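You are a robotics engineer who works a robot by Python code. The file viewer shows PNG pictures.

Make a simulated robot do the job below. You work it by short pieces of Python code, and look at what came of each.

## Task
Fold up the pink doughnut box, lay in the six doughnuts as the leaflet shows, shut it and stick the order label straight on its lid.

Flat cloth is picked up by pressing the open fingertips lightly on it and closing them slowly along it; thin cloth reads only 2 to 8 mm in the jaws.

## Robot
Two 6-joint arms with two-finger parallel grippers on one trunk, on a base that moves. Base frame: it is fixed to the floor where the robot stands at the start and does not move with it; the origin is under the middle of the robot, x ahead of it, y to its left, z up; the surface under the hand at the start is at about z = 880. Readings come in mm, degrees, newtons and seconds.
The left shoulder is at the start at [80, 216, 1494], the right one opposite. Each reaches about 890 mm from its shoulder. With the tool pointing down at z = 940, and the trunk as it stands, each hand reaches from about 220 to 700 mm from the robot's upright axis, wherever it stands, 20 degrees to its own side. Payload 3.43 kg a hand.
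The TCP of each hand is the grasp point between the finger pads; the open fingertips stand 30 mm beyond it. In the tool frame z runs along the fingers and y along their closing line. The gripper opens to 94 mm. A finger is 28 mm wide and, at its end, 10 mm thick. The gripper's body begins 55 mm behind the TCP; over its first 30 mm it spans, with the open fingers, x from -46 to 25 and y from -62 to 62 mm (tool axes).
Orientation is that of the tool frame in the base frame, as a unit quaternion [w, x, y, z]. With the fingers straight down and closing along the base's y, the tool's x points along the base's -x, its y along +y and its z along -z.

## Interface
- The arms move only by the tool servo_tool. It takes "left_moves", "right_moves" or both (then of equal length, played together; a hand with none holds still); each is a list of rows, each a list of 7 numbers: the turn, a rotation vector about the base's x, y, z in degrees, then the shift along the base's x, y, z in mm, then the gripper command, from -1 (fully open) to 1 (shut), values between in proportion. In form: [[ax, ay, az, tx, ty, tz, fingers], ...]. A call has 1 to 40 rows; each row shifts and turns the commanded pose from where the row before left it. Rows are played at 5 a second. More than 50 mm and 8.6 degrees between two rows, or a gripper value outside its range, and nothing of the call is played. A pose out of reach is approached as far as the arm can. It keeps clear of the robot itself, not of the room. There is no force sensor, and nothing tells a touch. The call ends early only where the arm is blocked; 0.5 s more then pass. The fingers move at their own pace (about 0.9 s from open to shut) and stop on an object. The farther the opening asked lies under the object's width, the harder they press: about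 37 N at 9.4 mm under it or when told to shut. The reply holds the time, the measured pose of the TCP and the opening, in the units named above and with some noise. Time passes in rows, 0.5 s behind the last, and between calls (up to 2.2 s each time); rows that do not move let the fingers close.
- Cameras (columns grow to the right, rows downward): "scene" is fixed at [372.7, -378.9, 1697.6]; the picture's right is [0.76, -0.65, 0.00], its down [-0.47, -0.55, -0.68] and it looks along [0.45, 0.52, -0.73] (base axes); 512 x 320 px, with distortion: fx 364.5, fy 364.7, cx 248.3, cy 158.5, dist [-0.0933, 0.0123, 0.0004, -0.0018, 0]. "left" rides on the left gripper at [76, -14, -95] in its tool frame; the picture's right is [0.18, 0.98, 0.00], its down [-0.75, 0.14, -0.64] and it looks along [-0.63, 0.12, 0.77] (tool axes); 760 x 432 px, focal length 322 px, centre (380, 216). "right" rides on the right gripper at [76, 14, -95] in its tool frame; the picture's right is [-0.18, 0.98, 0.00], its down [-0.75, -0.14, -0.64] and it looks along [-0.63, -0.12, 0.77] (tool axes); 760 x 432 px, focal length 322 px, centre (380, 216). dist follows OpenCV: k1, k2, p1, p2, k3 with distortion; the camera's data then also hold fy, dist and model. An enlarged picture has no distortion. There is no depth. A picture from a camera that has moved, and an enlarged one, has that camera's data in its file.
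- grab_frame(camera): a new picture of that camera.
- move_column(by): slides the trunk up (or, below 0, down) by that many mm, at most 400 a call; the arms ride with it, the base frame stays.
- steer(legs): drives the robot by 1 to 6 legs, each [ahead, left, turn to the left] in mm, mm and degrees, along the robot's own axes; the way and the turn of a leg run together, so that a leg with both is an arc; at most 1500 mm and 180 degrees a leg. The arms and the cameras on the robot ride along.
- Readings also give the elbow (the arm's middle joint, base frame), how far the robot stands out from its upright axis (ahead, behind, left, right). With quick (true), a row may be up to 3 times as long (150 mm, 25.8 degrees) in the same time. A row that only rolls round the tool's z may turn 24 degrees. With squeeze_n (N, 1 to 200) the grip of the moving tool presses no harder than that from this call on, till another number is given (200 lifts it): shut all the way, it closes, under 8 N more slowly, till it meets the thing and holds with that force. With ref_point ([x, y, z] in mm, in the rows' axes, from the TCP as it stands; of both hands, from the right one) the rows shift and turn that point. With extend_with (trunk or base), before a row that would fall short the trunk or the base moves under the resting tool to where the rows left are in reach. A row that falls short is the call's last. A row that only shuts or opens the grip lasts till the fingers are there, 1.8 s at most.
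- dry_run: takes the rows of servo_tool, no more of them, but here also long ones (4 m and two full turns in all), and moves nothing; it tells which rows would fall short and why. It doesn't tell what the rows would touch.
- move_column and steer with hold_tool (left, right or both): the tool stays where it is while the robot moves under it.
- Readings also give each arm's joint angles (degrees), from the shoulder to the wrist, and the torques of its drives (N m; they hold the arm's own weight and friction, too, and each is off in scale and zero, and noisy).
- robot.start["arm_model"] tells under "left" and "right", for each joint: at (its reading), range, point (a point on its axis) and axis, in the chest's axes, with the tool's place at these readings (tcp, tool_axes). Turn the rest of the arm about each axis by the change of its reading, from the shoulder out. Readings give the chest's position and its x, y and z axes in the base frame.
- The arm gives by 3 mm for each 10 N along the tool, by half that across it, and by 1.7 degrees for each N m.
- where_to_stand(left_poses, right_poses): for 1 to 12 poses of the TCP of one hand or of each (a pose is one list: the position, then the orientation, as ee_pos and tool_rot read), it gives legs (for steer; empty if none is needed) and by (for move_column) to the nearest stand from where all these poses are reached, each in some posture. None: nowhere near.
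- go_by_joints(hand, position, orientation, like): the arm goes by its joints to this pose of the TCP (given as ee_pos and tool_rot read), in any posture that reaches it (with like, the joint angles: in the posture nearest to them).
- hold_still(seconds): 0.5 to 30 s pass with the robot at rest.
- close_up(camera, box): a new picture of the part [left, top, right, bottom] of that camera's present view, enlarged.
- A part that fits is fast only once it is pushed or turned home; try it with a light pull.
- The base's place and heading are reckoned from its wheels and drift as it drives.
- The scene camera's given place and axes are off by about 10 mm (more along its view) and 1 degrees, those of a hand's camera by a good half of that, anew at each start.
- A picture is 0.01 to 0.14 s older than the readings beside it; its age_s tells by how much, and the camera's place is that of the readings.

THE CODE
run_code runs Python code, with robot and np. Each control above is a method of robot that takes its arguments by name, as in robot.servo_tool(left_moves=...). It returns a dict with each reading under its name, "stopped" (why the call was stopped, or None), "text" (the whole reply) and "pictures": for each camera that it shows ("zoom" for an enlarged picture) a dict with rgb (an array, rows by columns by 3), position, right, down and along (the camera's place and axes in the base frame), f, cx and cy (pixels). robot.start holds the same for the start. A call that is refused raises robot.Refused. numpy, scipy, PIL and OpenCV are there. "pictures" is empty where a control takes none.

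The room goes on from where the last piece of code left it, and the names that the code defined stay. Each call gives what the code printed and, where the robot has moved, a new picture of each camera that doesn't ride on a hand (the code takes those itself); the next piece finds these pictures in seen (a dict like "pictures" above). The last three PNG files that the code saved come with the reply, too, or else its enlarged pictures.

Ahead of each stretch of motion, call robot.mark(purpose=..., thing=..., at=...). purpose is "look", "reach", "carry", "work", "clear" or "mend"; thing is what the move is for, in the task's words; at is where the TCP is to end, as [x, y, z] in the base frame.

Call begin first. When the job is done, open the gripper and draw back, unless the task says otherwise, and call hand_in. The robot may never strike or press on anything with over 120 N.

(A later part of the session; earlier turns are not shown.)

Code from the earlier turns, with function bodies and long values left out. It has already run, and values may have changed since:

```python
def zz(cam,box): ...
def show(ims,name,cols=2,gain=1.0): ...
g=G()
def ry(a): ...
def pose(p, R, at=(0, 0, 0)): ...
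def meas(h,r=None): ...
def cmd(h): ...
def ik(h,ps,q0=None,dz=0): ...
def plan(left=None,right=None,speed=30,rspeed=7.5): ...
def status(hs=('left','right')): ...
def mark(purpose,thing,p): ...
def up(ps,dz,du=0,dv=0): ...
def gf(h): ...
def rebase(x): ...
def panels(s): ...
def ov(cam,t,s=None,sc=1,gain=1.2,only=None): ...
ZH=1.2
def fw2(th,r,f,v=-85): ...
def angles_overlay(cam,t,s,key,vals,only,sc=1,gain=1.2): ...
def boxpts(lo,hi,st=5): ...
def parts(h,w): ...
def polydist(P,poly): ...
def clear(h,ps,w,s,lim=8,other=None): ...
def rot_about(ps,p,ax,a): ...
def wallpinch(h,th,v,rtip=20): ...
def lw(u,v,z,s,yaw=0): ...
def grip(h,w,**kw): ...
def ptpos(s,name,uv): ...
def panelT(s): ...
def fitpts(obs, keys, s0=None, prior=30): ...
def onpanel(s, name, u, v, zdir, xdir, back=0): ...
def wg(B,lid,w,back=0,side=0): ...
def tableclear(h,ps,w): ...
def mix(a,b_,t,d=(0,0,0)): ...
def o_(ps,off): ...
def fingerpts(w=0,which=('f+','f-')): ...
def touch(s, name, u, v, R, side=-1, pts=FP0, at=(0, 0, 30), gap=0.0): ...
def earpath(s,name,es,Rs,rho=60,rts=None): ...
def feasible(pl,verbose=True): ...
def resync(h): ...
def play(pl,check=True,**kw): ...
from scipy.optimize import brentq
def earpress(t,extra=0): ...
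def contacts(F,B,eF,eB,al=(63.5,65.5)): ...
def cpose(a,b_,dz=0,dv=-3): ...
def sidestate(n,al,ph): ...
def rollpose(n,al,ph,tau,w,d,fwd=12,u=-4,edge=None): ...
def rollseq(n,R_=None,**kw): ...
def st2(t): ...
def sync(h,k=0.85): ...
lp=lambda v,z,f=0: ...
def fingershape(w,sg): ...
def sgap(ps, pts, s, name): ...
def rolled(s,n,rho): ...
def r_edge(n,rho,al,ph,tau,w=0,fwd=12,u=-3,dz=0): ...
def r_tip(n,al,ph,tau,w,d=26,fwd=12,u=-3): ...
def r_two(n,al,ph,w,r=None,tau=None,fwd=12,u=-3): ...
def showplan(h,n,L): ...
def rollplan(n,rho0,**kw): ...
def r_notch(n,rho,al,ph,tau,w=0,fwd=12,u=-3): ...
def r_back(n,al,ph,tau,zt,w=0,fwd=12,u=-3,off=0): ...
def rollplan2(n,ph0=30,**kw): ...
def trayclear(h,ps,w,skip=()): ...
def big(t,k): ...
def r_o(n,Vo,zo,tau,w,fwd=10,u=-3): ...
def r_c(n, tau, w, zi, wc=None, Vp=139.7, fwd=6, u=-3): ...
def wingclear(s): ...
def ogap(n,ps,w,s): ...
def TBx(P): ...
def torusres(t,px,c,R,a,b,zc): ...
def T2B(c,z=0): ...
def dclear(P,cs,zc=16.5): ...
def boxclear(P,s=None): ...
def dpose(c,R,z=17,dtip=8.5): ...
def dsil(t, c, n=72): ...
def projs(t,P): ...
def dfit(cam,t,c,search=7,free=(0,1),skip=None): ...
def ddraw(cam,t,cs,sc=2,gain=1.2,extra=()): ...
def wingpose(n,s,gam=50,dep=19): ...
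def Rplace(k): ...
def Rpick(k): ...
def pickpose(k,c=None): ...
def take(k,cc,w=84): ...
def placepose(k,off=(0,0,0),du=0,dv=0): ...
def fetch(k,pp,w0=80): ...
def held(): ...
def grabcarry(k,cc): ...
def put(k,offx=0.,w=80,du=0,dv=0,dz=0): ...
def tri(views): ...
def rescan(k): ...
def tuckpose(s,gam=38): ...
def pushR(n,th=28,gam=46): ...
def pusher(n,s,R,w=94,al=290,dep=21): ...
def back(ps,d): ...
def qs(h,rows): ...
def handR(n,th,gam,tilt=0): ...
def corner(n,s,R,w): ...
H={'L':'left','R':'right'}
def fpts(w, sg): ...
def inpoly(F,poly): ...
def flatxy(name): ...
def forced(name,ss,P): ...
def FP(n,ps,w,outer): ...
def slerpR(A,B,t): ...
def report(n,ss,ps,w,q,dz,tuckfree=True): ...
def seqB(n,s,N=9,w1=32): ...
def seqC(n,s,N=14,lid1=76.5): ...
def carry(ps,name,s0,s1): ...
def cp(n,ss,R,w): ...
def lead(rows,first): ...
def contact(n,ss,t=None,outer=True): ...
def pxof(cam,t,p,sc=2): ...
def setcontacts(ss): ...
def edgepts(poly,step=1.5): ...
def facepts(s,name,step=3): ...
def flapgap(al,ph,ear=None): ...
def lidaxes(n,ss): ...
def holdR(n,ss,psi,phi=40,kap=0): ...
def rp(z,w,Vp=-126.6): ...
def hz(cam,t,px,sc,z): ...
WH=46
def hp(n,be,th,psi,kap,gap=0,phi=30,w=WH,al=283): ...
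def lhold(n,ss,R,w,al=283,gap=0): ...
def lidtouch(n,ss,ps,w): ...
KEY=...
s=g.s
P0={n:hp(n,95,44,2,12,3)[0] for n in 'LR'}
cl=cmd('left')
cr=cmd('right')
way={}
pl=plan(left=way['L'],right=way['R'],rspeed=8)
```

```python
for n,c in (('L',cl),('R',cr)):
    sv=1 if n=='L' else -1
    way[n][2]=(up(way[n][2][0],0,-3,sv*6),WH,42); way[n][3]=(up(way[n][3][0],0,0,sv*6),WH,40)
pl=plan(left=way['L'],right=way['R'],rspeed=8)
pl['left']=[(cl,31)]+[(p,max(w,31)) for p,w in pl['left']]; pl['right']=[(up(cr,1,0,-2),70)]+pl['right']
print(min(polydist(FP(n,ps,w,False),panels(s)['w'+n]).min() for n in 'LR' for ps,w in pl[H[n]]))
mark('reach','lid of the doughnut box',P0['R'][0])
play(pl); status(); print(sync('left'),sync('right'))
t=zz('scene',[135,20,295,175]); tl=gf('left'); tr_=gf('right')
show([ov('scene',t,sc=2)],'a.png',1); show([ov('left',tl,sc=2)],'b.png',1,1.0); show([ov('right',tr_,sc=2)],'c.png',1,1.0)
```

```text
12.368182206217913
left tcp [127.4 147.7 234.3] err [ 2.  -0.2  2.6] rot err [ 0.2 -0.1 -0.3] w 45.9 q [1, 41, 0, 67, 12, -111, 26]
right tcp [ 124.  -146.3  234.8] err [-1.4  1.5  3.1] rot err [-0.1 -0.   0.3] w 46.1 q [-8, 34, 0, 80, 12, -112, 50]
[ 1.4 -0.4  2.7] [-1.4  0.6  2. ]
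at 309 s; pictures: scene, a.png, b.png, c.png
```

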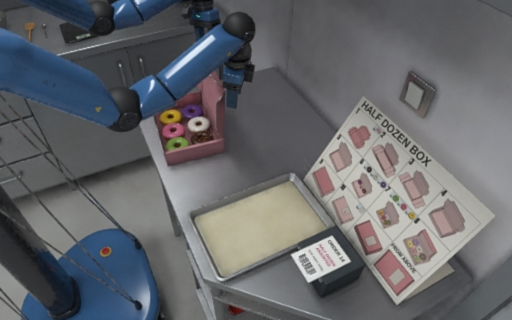

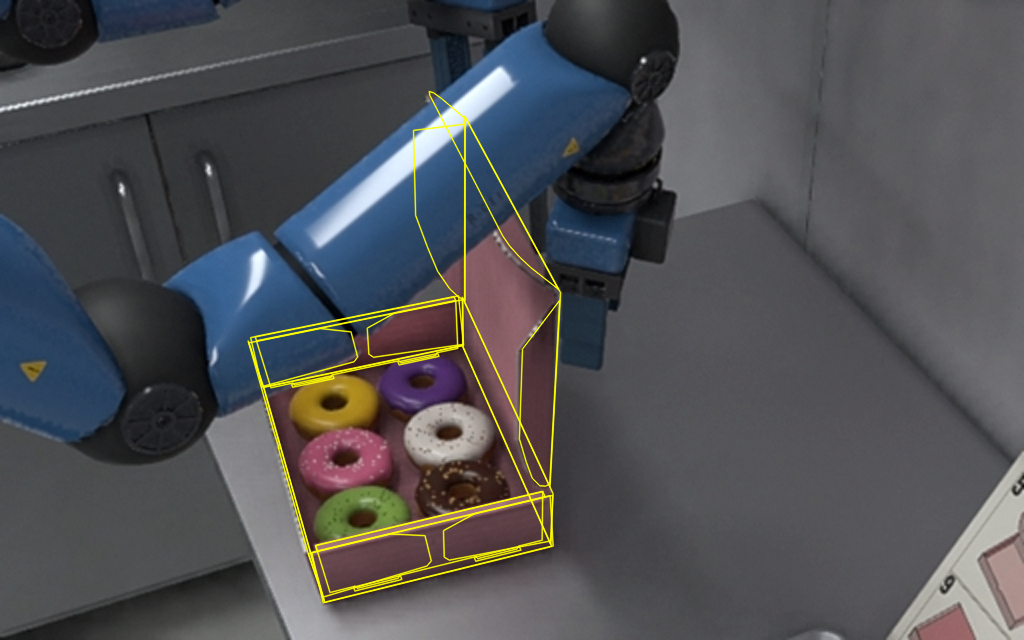

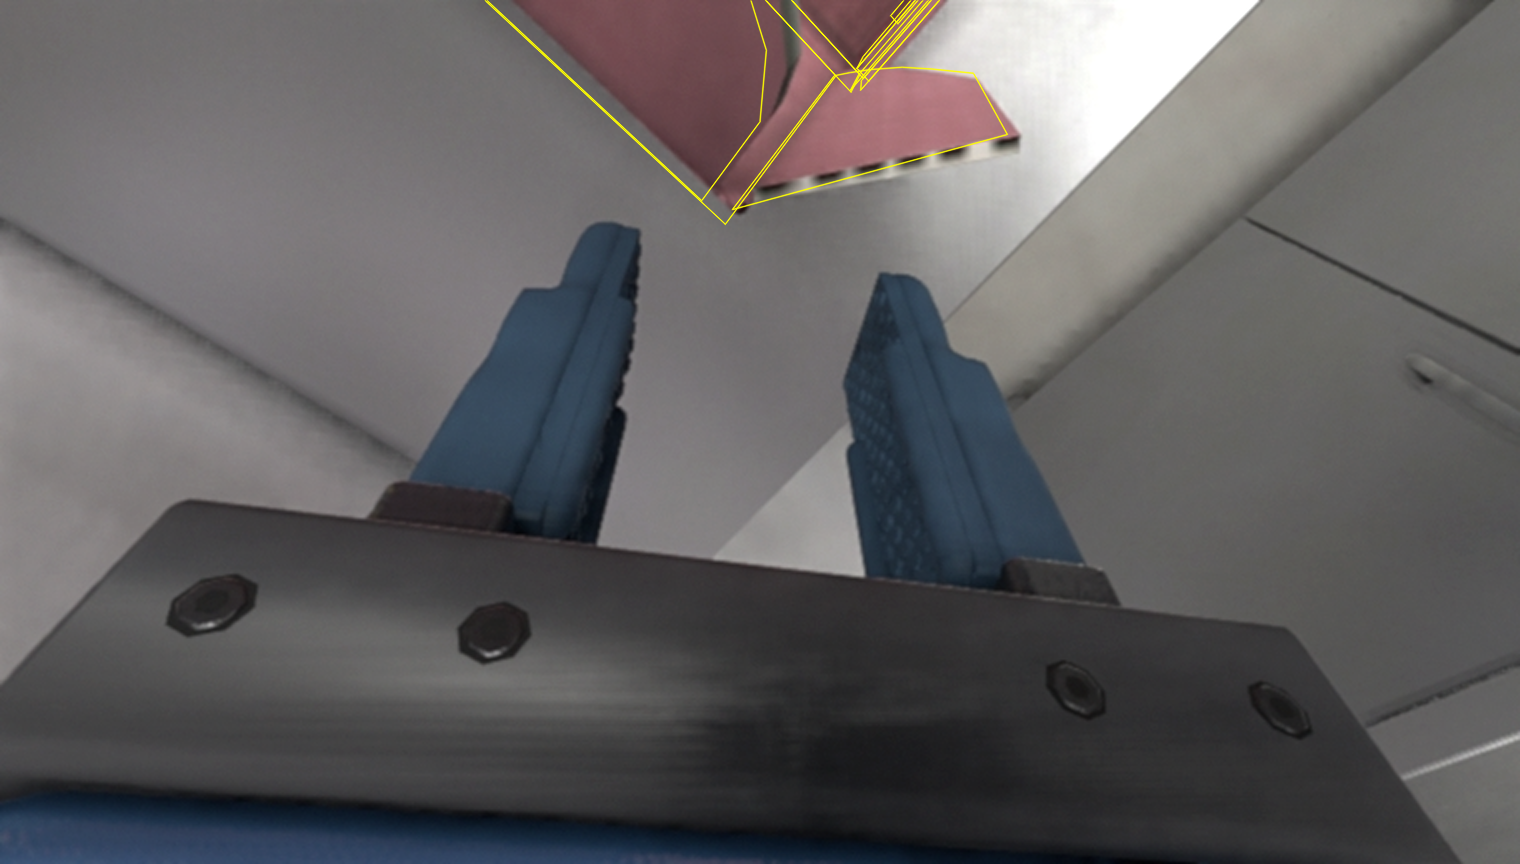

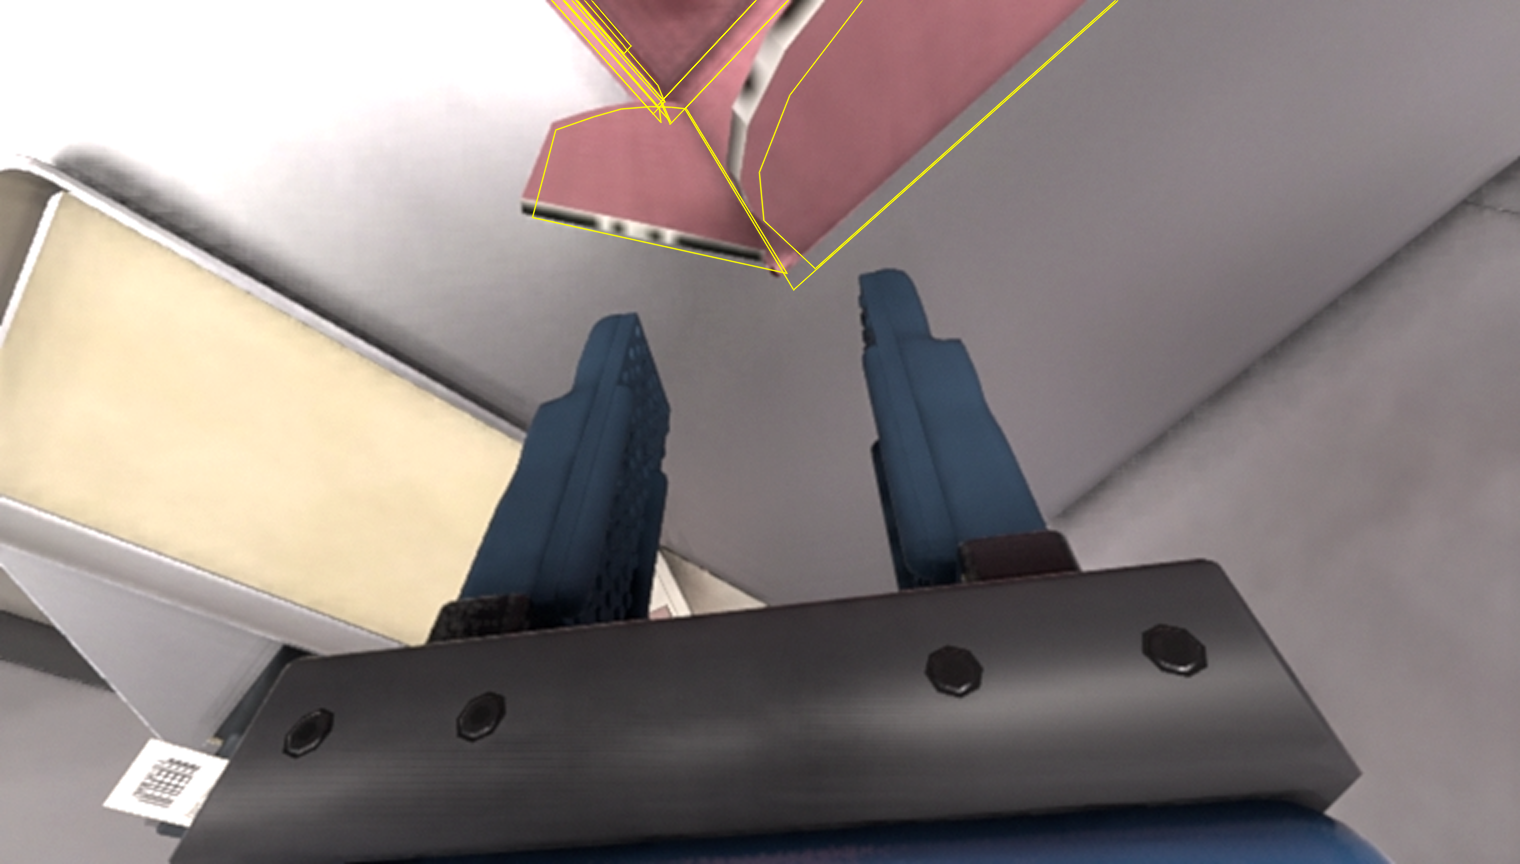

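```python
obsL=('left',tl,2,[('wL',(295.5,169),(1018,144)),('lid',(317.5,125.5),(738,210)),('wL',(218,169),(977,73))])
obsR=('right',tr_,2,[('wR',(295.5,-169),(523,206)),('lid',(317.5,-125.5),(777,273)),('wR',(218,-169),(552,123))])
s1=fitpts([obsL,obsR],['u','v','z','yaw','B','lid','wL','wR'],prior=2.5)
s2=fitpts([obsL,obsR],['v','yaw','lid','wL','wR'],prior=5)
z1=zz('left',[340,0,540,120]); z2=zz('right',[240,0,440,150])
show([ov('left',z1,s2),ov('right',z2,s2)],'a.png',1)
```

```text
{'u': -0.45, 'v': 0.45, 'z': -1.38, 'yaw': -0.15, 'B': 86.01, 'lid': -0.4, 'wL': 52.38, 'wR': 50.47} res [-0.1 -1.8 -0.1  0.3  0.1  0.7 -0.3 -0.3  0.8  0.2 -0.3  0.2]
{'v': 0.47, 'yaw': -0.16, 'lid': 0.45, 'wL': 52.34, 'wR': 50.75} res [ 0.2 -1.7 -0.2  0.4  0.   1.1 -0.6 -0.4  0.8  0.5 -0.2  0.4]
at 309 s; pictures: a.png
```

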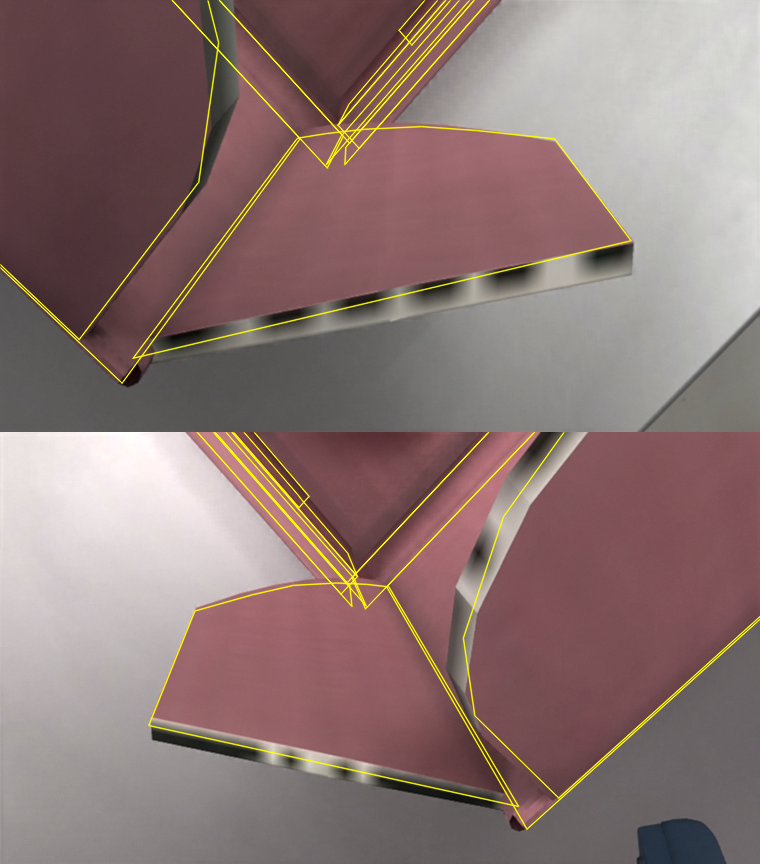

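```python
rebase([0,0.5,-0.15]); g.s.update(lid=0.4,wL=51,wR=50.5)
KEY1=[(94,40,2,12,5),(93,46,2,12,0.5),(90,54,3,12,0),(87,62,4,12,0),(84,71,5,11,0),(81,80,6,11,0),(78,88,8,10,0),(75,94,10,9,0),(72,98,12,8,0)]
pl={H[n]:[(hp(n,*k)[0],WH) for k in KEY1] for n in 'LR'}
for n in 'LR': pl[H[n]]=[(mix(cmd(H[n]),pl[H[n]][0][0],0.55),WH)]+pl[H[n]]
feasible(pl); print([p[0].round() for p,w in pl['left']])
mark('work','lid of the doughnut box',pl['right'][-1][0][0])
play(pl); status(); g.s.update(lid=22.5,wL=96,wR=96)
t=zz('scene',[135,20,295,175]); tl=gf('left'); tr_=gf('right')
show([ov('scene',t,sc=2)],'a.png',1); show([ov('left',tl,sc=2)],'b.png',1,1.0); show([ov('right',tr_,sc=2)],'c.png',1,1.0)
```

```text
left 10 rows; ik err 0.0 margin 4 min [   1   20    0   70   12 -111   27] max [   1   40    0   99   15 -109   28]
right 10 rows; ik err 0.0 margin 4 min [ -15   17    0   81    8 -111   51] max [  -9   33    0  104   12 -105   54]
[array([120., 141., 230.]), array([114., 136., 227.]), array([107., 136., 227.]), array([ 97., 133., 228.]), array([ 88., 130., 227.]), array([ 79., 126., 226.]), array([ 70., 123., 225.]), array([ 62., 121., 223.]), array([ 53., 119., 220.]), array([ 45., 117., 217.])]
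left tcp [ 44.8 119.2 218.2] err [-0.5  2.3  1.4] rot err [ 0.6 -0.4  0.3] w 46.3 q [0, 20, 0, 99, 14, -108, 28]
right tcp [  46.8 -117.1  216.1] err [ 1.5 -0.2 -0.7] rot err [-0.2  0.2  0. ] w 46.6 q [-15, 17, 0, 104, 8, -106, 54]
at 311 s; pictures: scene, a.png, b.png, c.png
```

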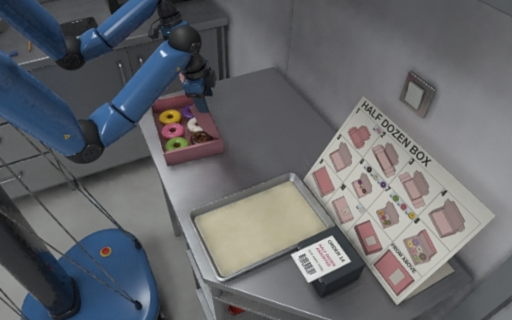

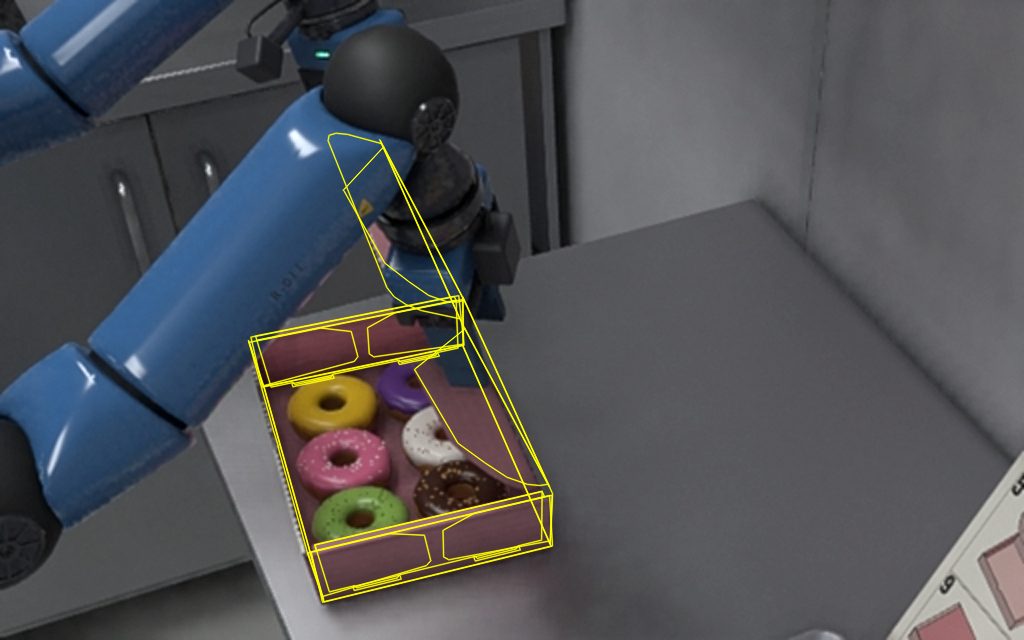

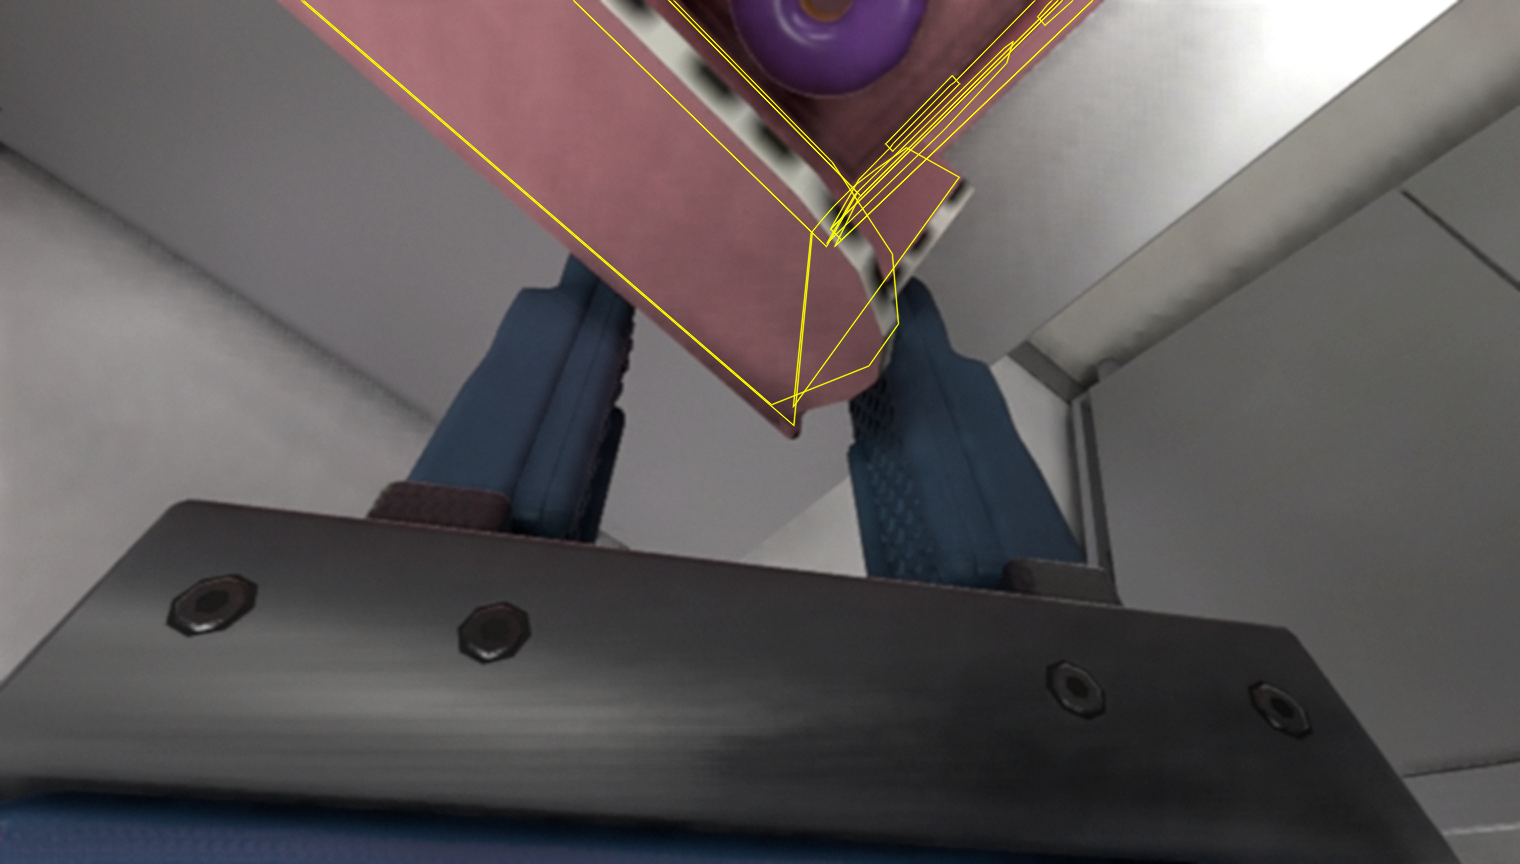

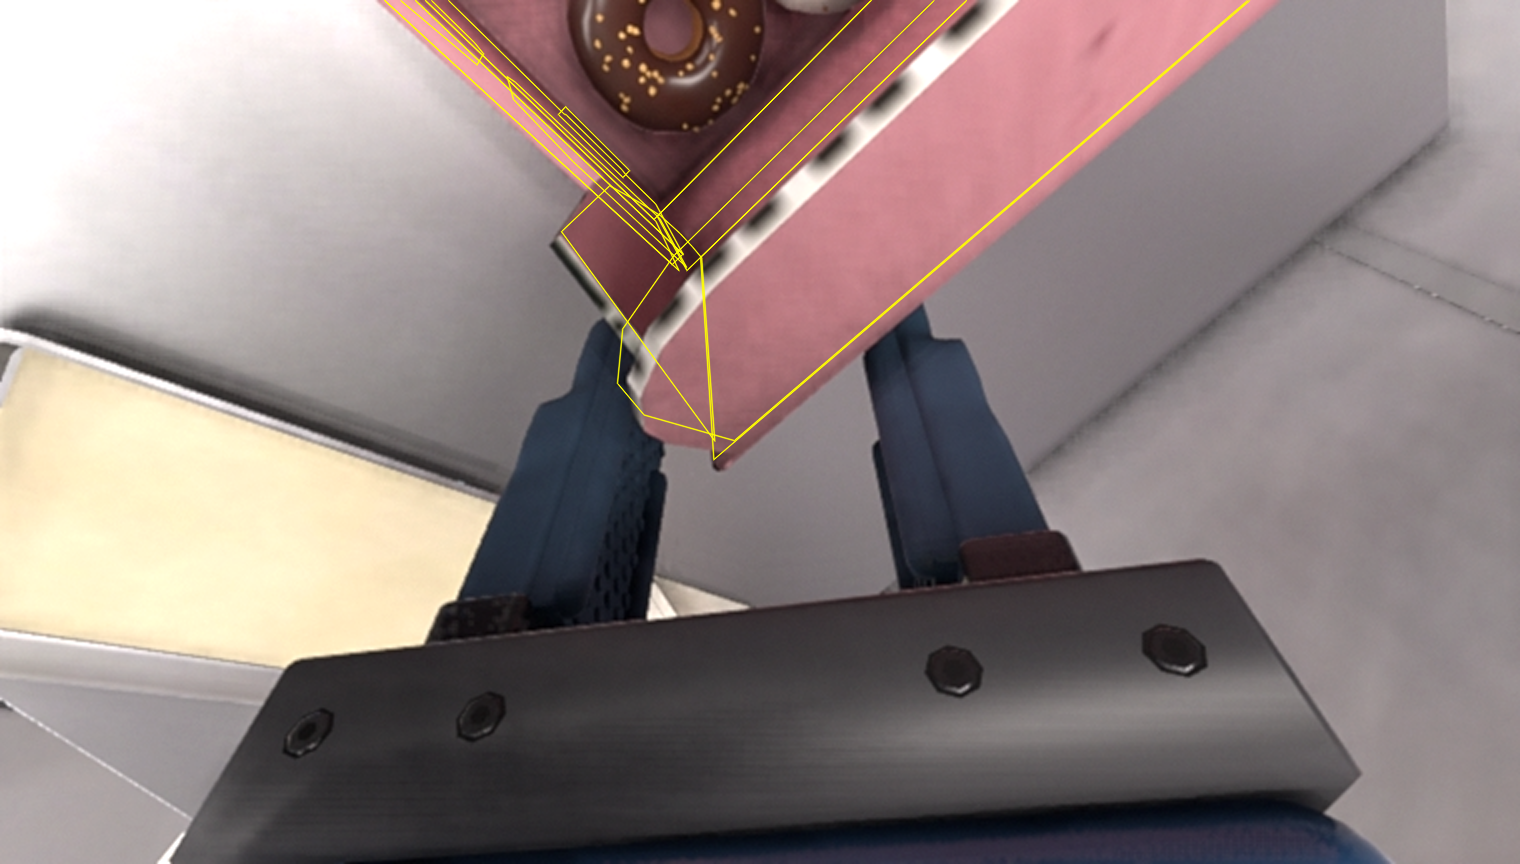

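```python
ts=zz('scene',[150,115,250,180]); z3=zz('scene',[212,128,236,150])
obsL=('left',tl,2,[('wL',(295.5,169),(968,183)),('lid',(317.5,125.5),(795,432))])
obsR=('right',tr_,2,[('wR',(295.5,-169),(556,240)),('lid',(317.5,-125.5),(718,465))])
s1=fitpts([obsL,obsR],['v','yaw','lid','wL','wR'],prior=5)
show([ov('scene',ts,s1,sc=3,gain=1.5)],'a.png',1); show([big(z3,2)],'b.png',1,1.8)
z1=zz('left',[340,0,560,130]); z2=zz('right',[180,0,420,150])
show([ov('left',z1,s1),ov('right',z2,s1)],'c.png',1)
```

```text
{'v': 0.17, 'yaw': 0.17, 'lid': 22.34, 'wL': 94.15, 'wR': 93.54} res [-0.3  0.2 -0.1 -0.8  0.3  0.2  0.1 -0.7]
at 311 s; pictures: a.png, b.png, c.png
```

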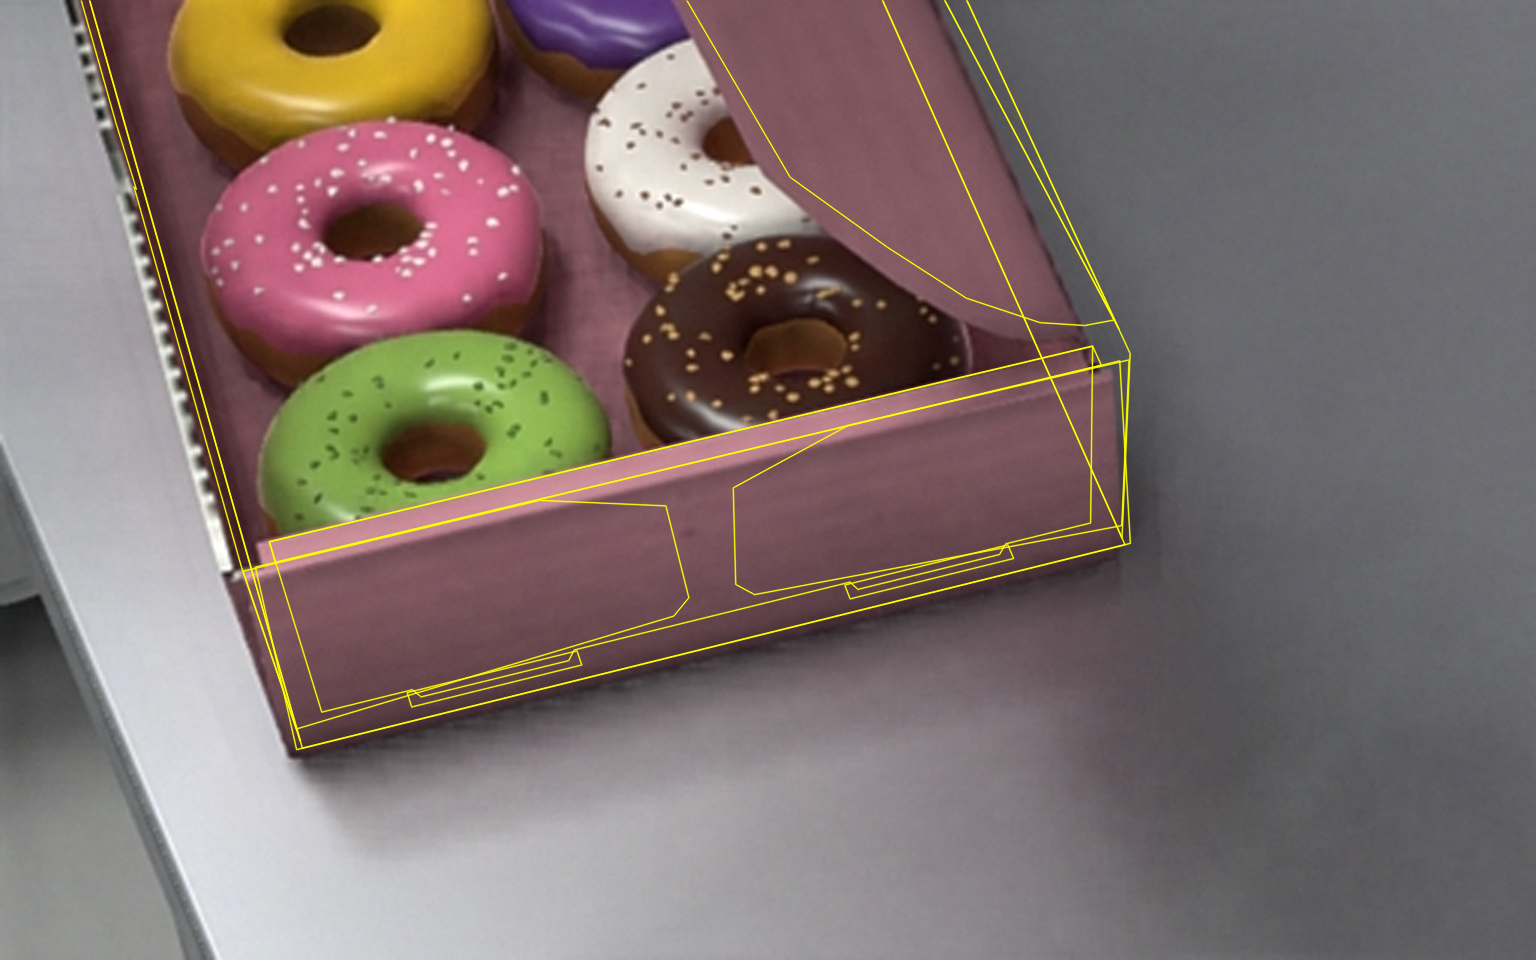

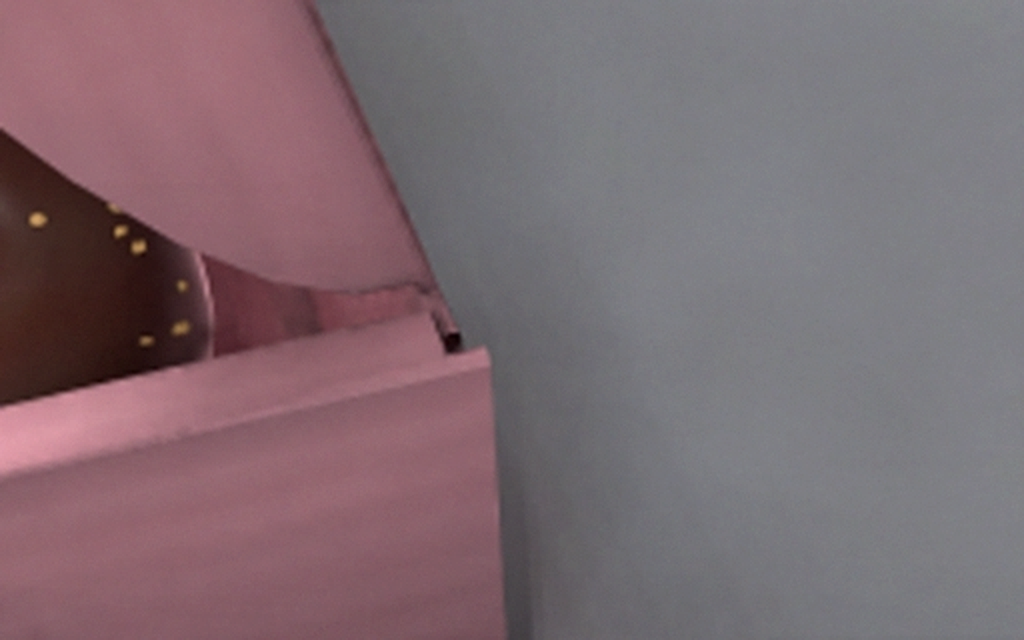

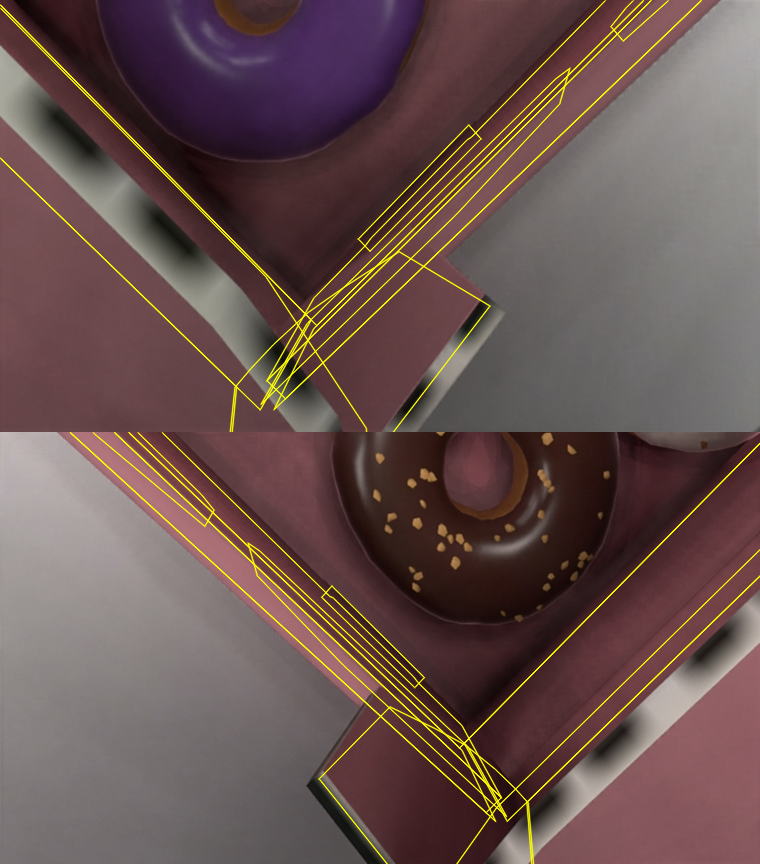

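```python
obsS=('scene',ts,3,[('lid',(142.5,-125.5),(1083,342)),('wR',(218,-169),(752,165)),('sR',(-90.5,-135.7),(292,752)),('sR',(90.5,-135.7),(1120,552)),('sR',(90.5,-189.5),(1113,370)),('F',(-142,-133.5),(228,570))])
s1=fitpts([obsL,obsR,obsS],['u','v','yaw','B','lid','wL','wR'],{**g.s,'B':90,'lid':18},prior=8)
print('beta',180-s1['B']-s1['lid'],panelT(s1)['lid']@[142.5,0,ZH,1])
show([ov('scene',ts,s1,sc=2,gain=1.5)],'a.png',1); show([ov('left',z1,s1),ov('right',z2,s1)],'c.png',1)
for n in 'LR':
    m=meas(H[n]); print(n,forced('w'+n,s1,FP(n,m,46,True)),lidtouch(n,s1,m,46))
```

```text
{'u': -1.7, 'v': -0.31, 'yaw': -0.03, 'B': 92.42, 'lid': 12.91, 'wL': 94.7, 'wR': 96.47} res [ 0.2 -0.3 -1.   0.3 -0.1 -1.  -0.5  0.8 -0.4 -0.4  1.4  0.4 -1.2  0.2  0.4 -0.8 -0.5 -0.9  0.6  0. ]
beta 74.67 [85.35 -0.36 54.35  1.  ]
L (90.5, [281.0, 145.9]) [307.1, 92.4, 0.1]
R (99.1, [278.6, -144.8]) [304.7, -89.6, -1.3]
at 311 s; pictures: a.png, c.png
```

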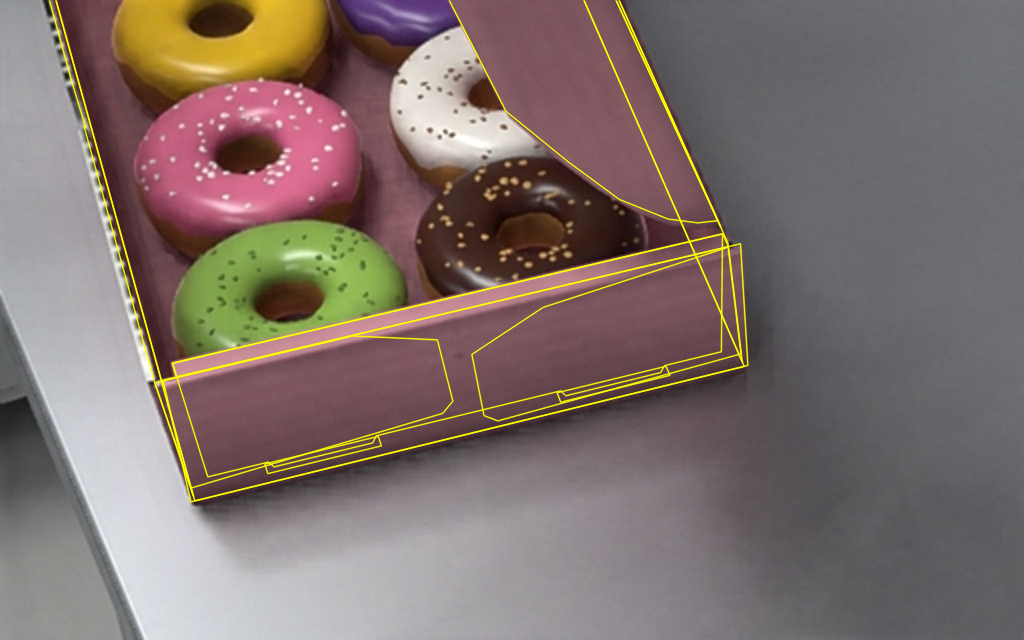

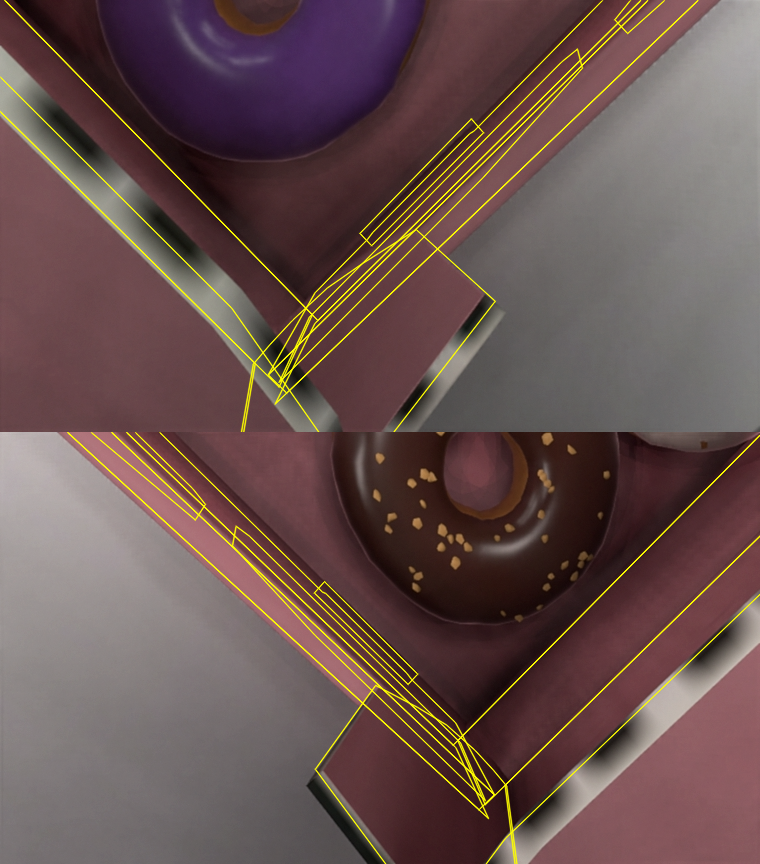

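```python
rebase([-1.7,0,0]); g.s.update(B=92.2,lid=13.2,wL=94.5,wR=95,tuck=43)
print(hp('L',74.6,98,12,8,0,al=280)[0][0],cmd('left')[0],hp('R',74.6,98,12,8,0,al=280)[0][0],cmd('right')[0])
def key(be): return (be,98,float(np.interp(be,[18,30,45,60,74.6],[60,50,36,22,12])),float(np.interp(be,[30,45,60,74.6],[0,2,5,8])),0)
pl={H[n]:[(hp(n,*key(be),al=280)[0],WH) for be in (71.5,68,64,60,56,52)] for n in 'LR'}
feasible(pl); mark('work','lid of the doughnut box',pl['right'][-1][0][0])
play(pl); status(); g.s.update(lid=180-92.2-52)
ts=zz('scene',[135,75,263,175]); tl=gf('left'); tr_=gf('right')
show([ov('scene',ts,sc=3,gain=1.4)],'a.png',1); show([ov('left',tl,sc=2)],'b.png',1,1.0); show([ov('right',tr_,sc=2)],'c.png',1,1.0)
```

```text
[ 47.34 116.96 215.96] [ 47.   116.96 216.71] [  47.34 -116.96  215.96] [  47.   -116.96  216.71]
left 6 rows; ik err 0.0 margin 5 min [   1   11    0   99   16 -110   22] max [   4   20    0  106   20 -106   28]
right 6 rows; ik err 0.0 margin 8 min [ -16    6    0  105    9 -107   51] max [-15  16   0 112  11 -99  54]
left tcp [ -1.5 118.9 184.9] err [-0.3  0.7 -0.5] rot err [ 0.2 -0.4  0.4] w 46.4 q [4, 10, 0, 106, 20, -105, 22]
right tcp [   0.4 -118.4  185.2] err [ 1.6 -0.3 -0.2] rot err [-0.1  0.2 -0.2] w 46.6 q [-16, 6, 0, 111, 11, -99, 51]
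at 313 s; pictures: scene, a.png, b.png, c.png
```

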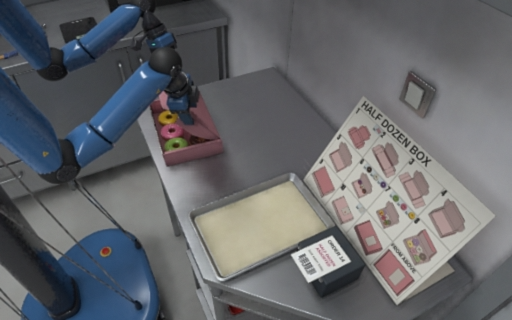

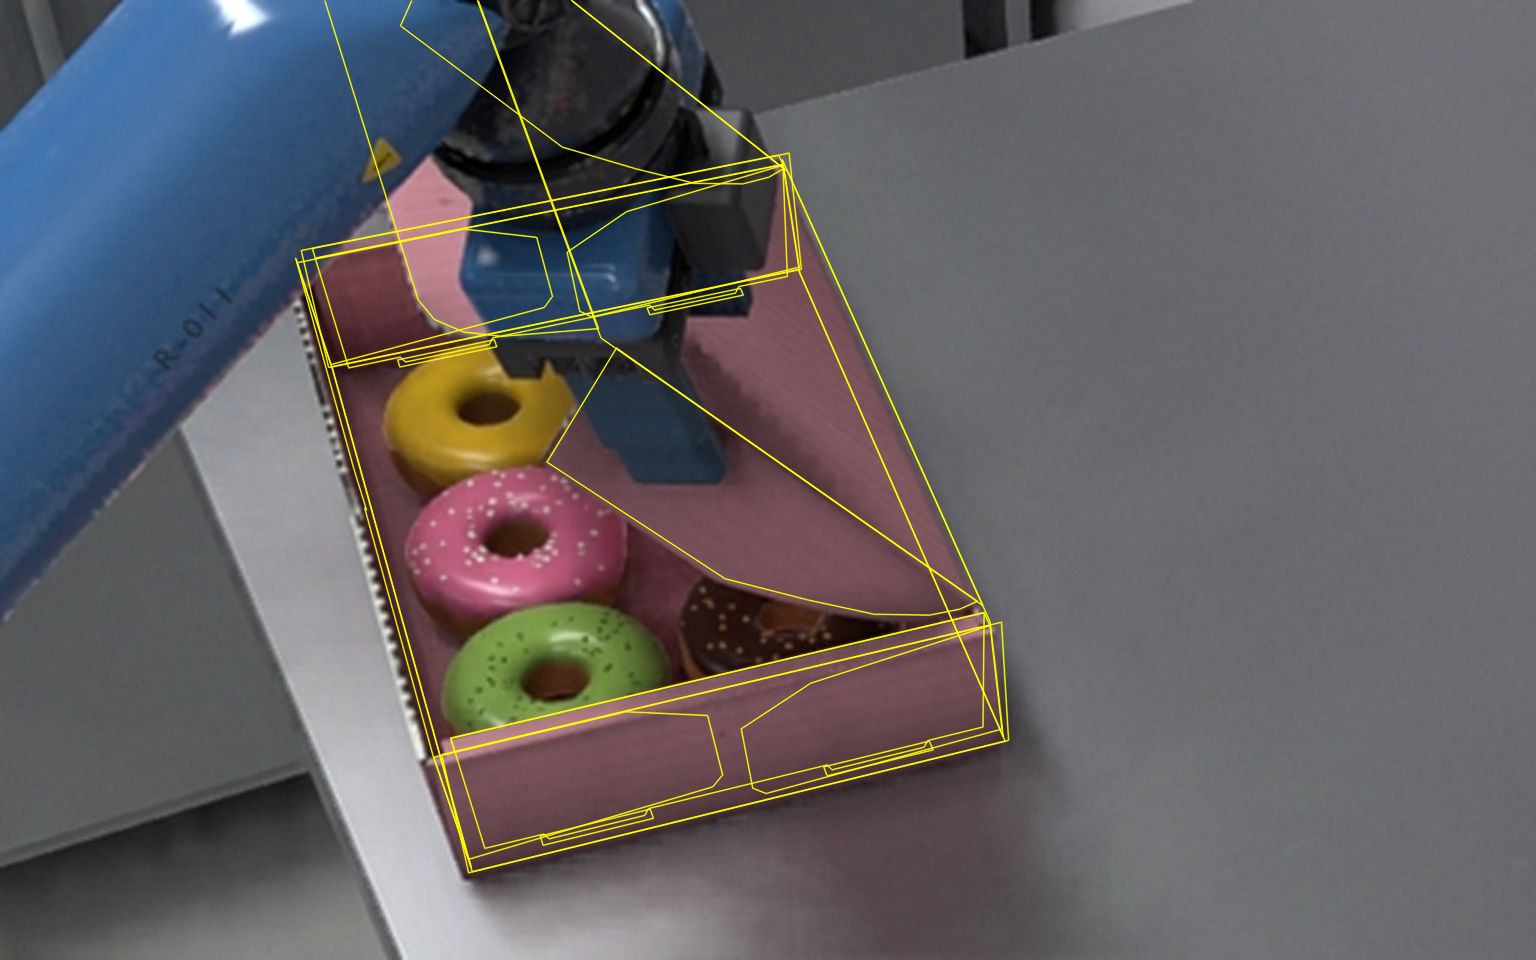

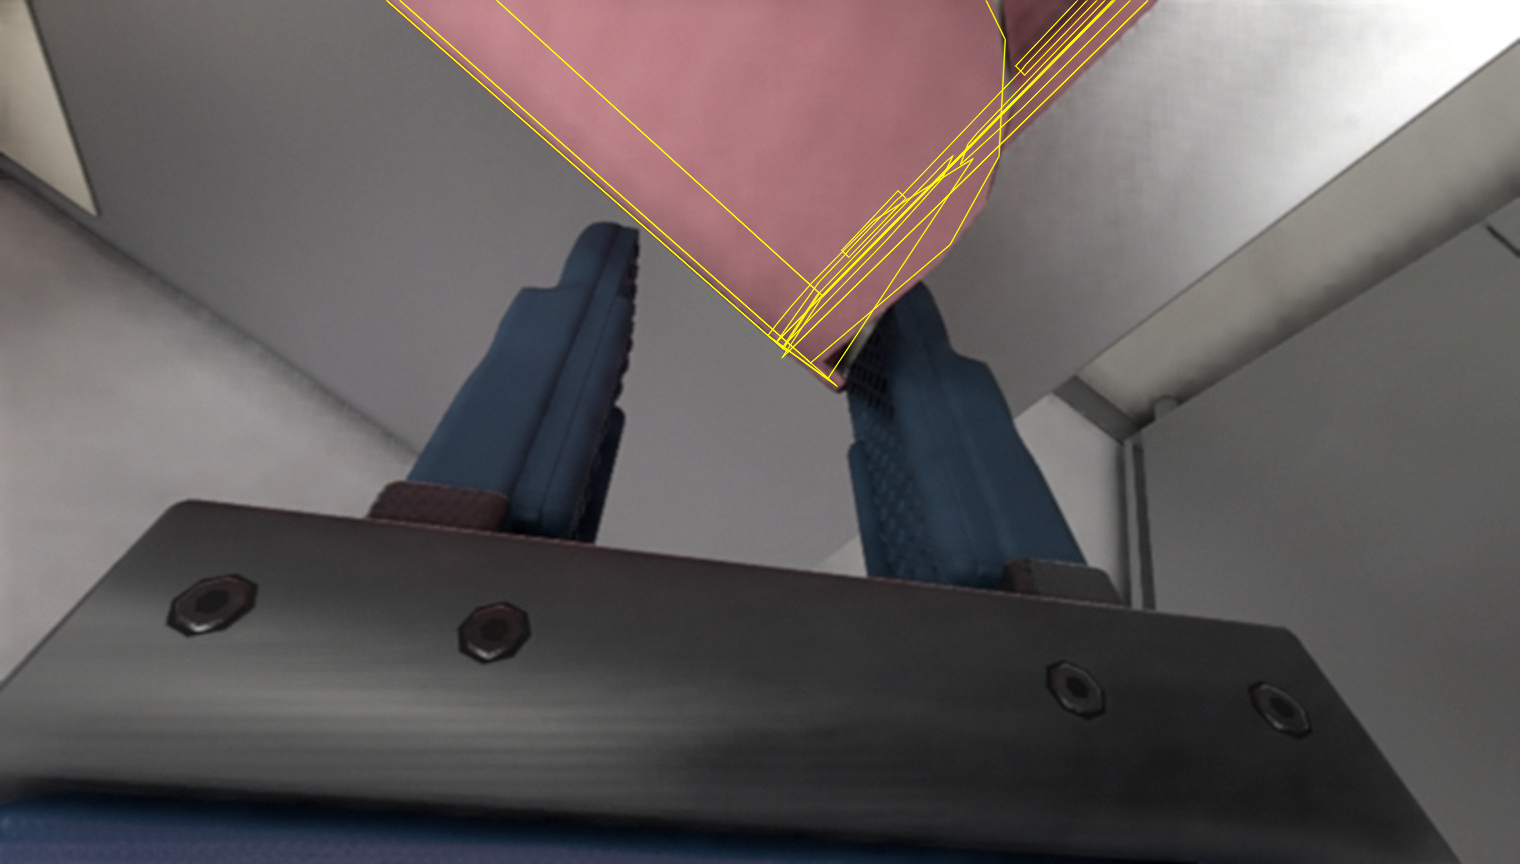

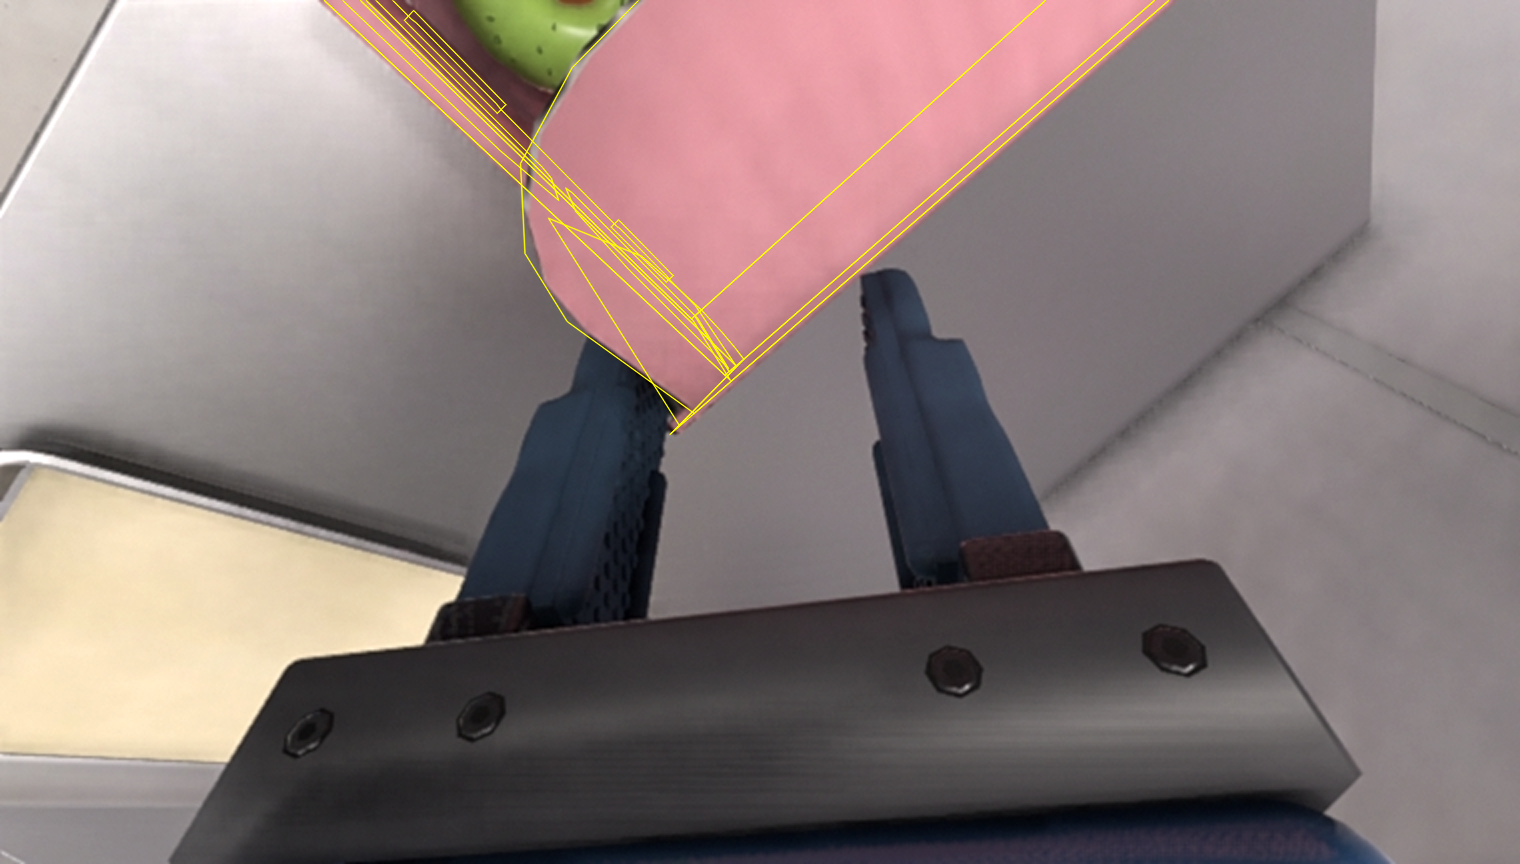

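```python
obsS=('scene',ts,3,[('lid',(142.5,-125.5),(979,610)),('wR',(218,-169),(724,578)),('wR',(295.5,-169),(545,458)),('sR',(-90.5,-135.7),(463,876)),('sR',(90.5,-135.7),(1000,744)),('F',(-142,-133.5),(423,760))])
obsL=('left',tl,2,[('lid',(317.5,125.5),(838,388))]); obsR=('right',tr_,2,[('lid',(317.5,-125.5),(676,430))])
s1=fitpts([obsL,obsR,obsS],['u','v','yaw','lid','wR'],prior=8); print(180-s1['B']-s1['lid'])
for n in 'LR':
    m=meas(H[n]); print(n,forced('w'+n,s1,FP(n,m,46,True)),lidtouch(n,s1,m,46))
rebase([s1['u'],0,0]); g.s.update(lid=s1['lid'])
pl={H[n]:[(hp(n,*key(be),al=279)[0],WH) for be in (49,45,41,37,33)] for n in 'LR'}
feasible(pl); mark('work','lid of the doughnut box',pl['right'][-1][0][0])
play(pl); status(); g.s.update(lid=180-92.2-33)
ts=zz('scene',[135,75,263,175]); tl=gf('left'); tr_=gf('right')
show([ov('scene',ts,sc=3,gain=1.4)],'a.png',1); show([ov('left',tl,sc=2)],'b.png',1,1.0); show([ov('right',tr_,sc=2)],'c.png',1,1.0)
```

```text
{'u': -2.29, 'v': -0.31, 'yaw': 0.07, 'lid': 35.02, 'wR': 94.99} res [-0.5  0.  -0.9  1.6 -0.7 -0.8 -1.3 -0.  -0.4  0.3 -0.2 -0.3  0.9 -0.6  1.  -0.9]
52.779999999999994
L (95.2, [277.8, 148.3]) [280.4, 85.1, 0.3]
R (98.4, [277.4, -147.1]) [279.8, -84.0, -1.0]
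left 5 rows; ik err 0.0 margin 10 min [   4    5    0  105   21 -105   12] max [   7   10    0  106   25 -101   20]
right 5 rows; ik err 0.0 margin 17 min [-16  -1   0 112  12 -98  44] max [-15   5   0 112  15 -90  51]
left tcp [-27.6 119.3 146. ] err [-0.6  0.4 -1.9] rot err [ 0.1 -0.5  0.4] w 46.6 q [7, 5, 0, 105, 25, -100, 12]
right tcp [ -28.2 -119.2  147.3] err [-1.2 -0.3 -0.6] rot err [-0.1  0.1 -0.2] w 46.6 q [-15, -1, 0, 112, 15, -90, 44]
at 314 s; pictures: scene, a.png, b.png, c.png
```

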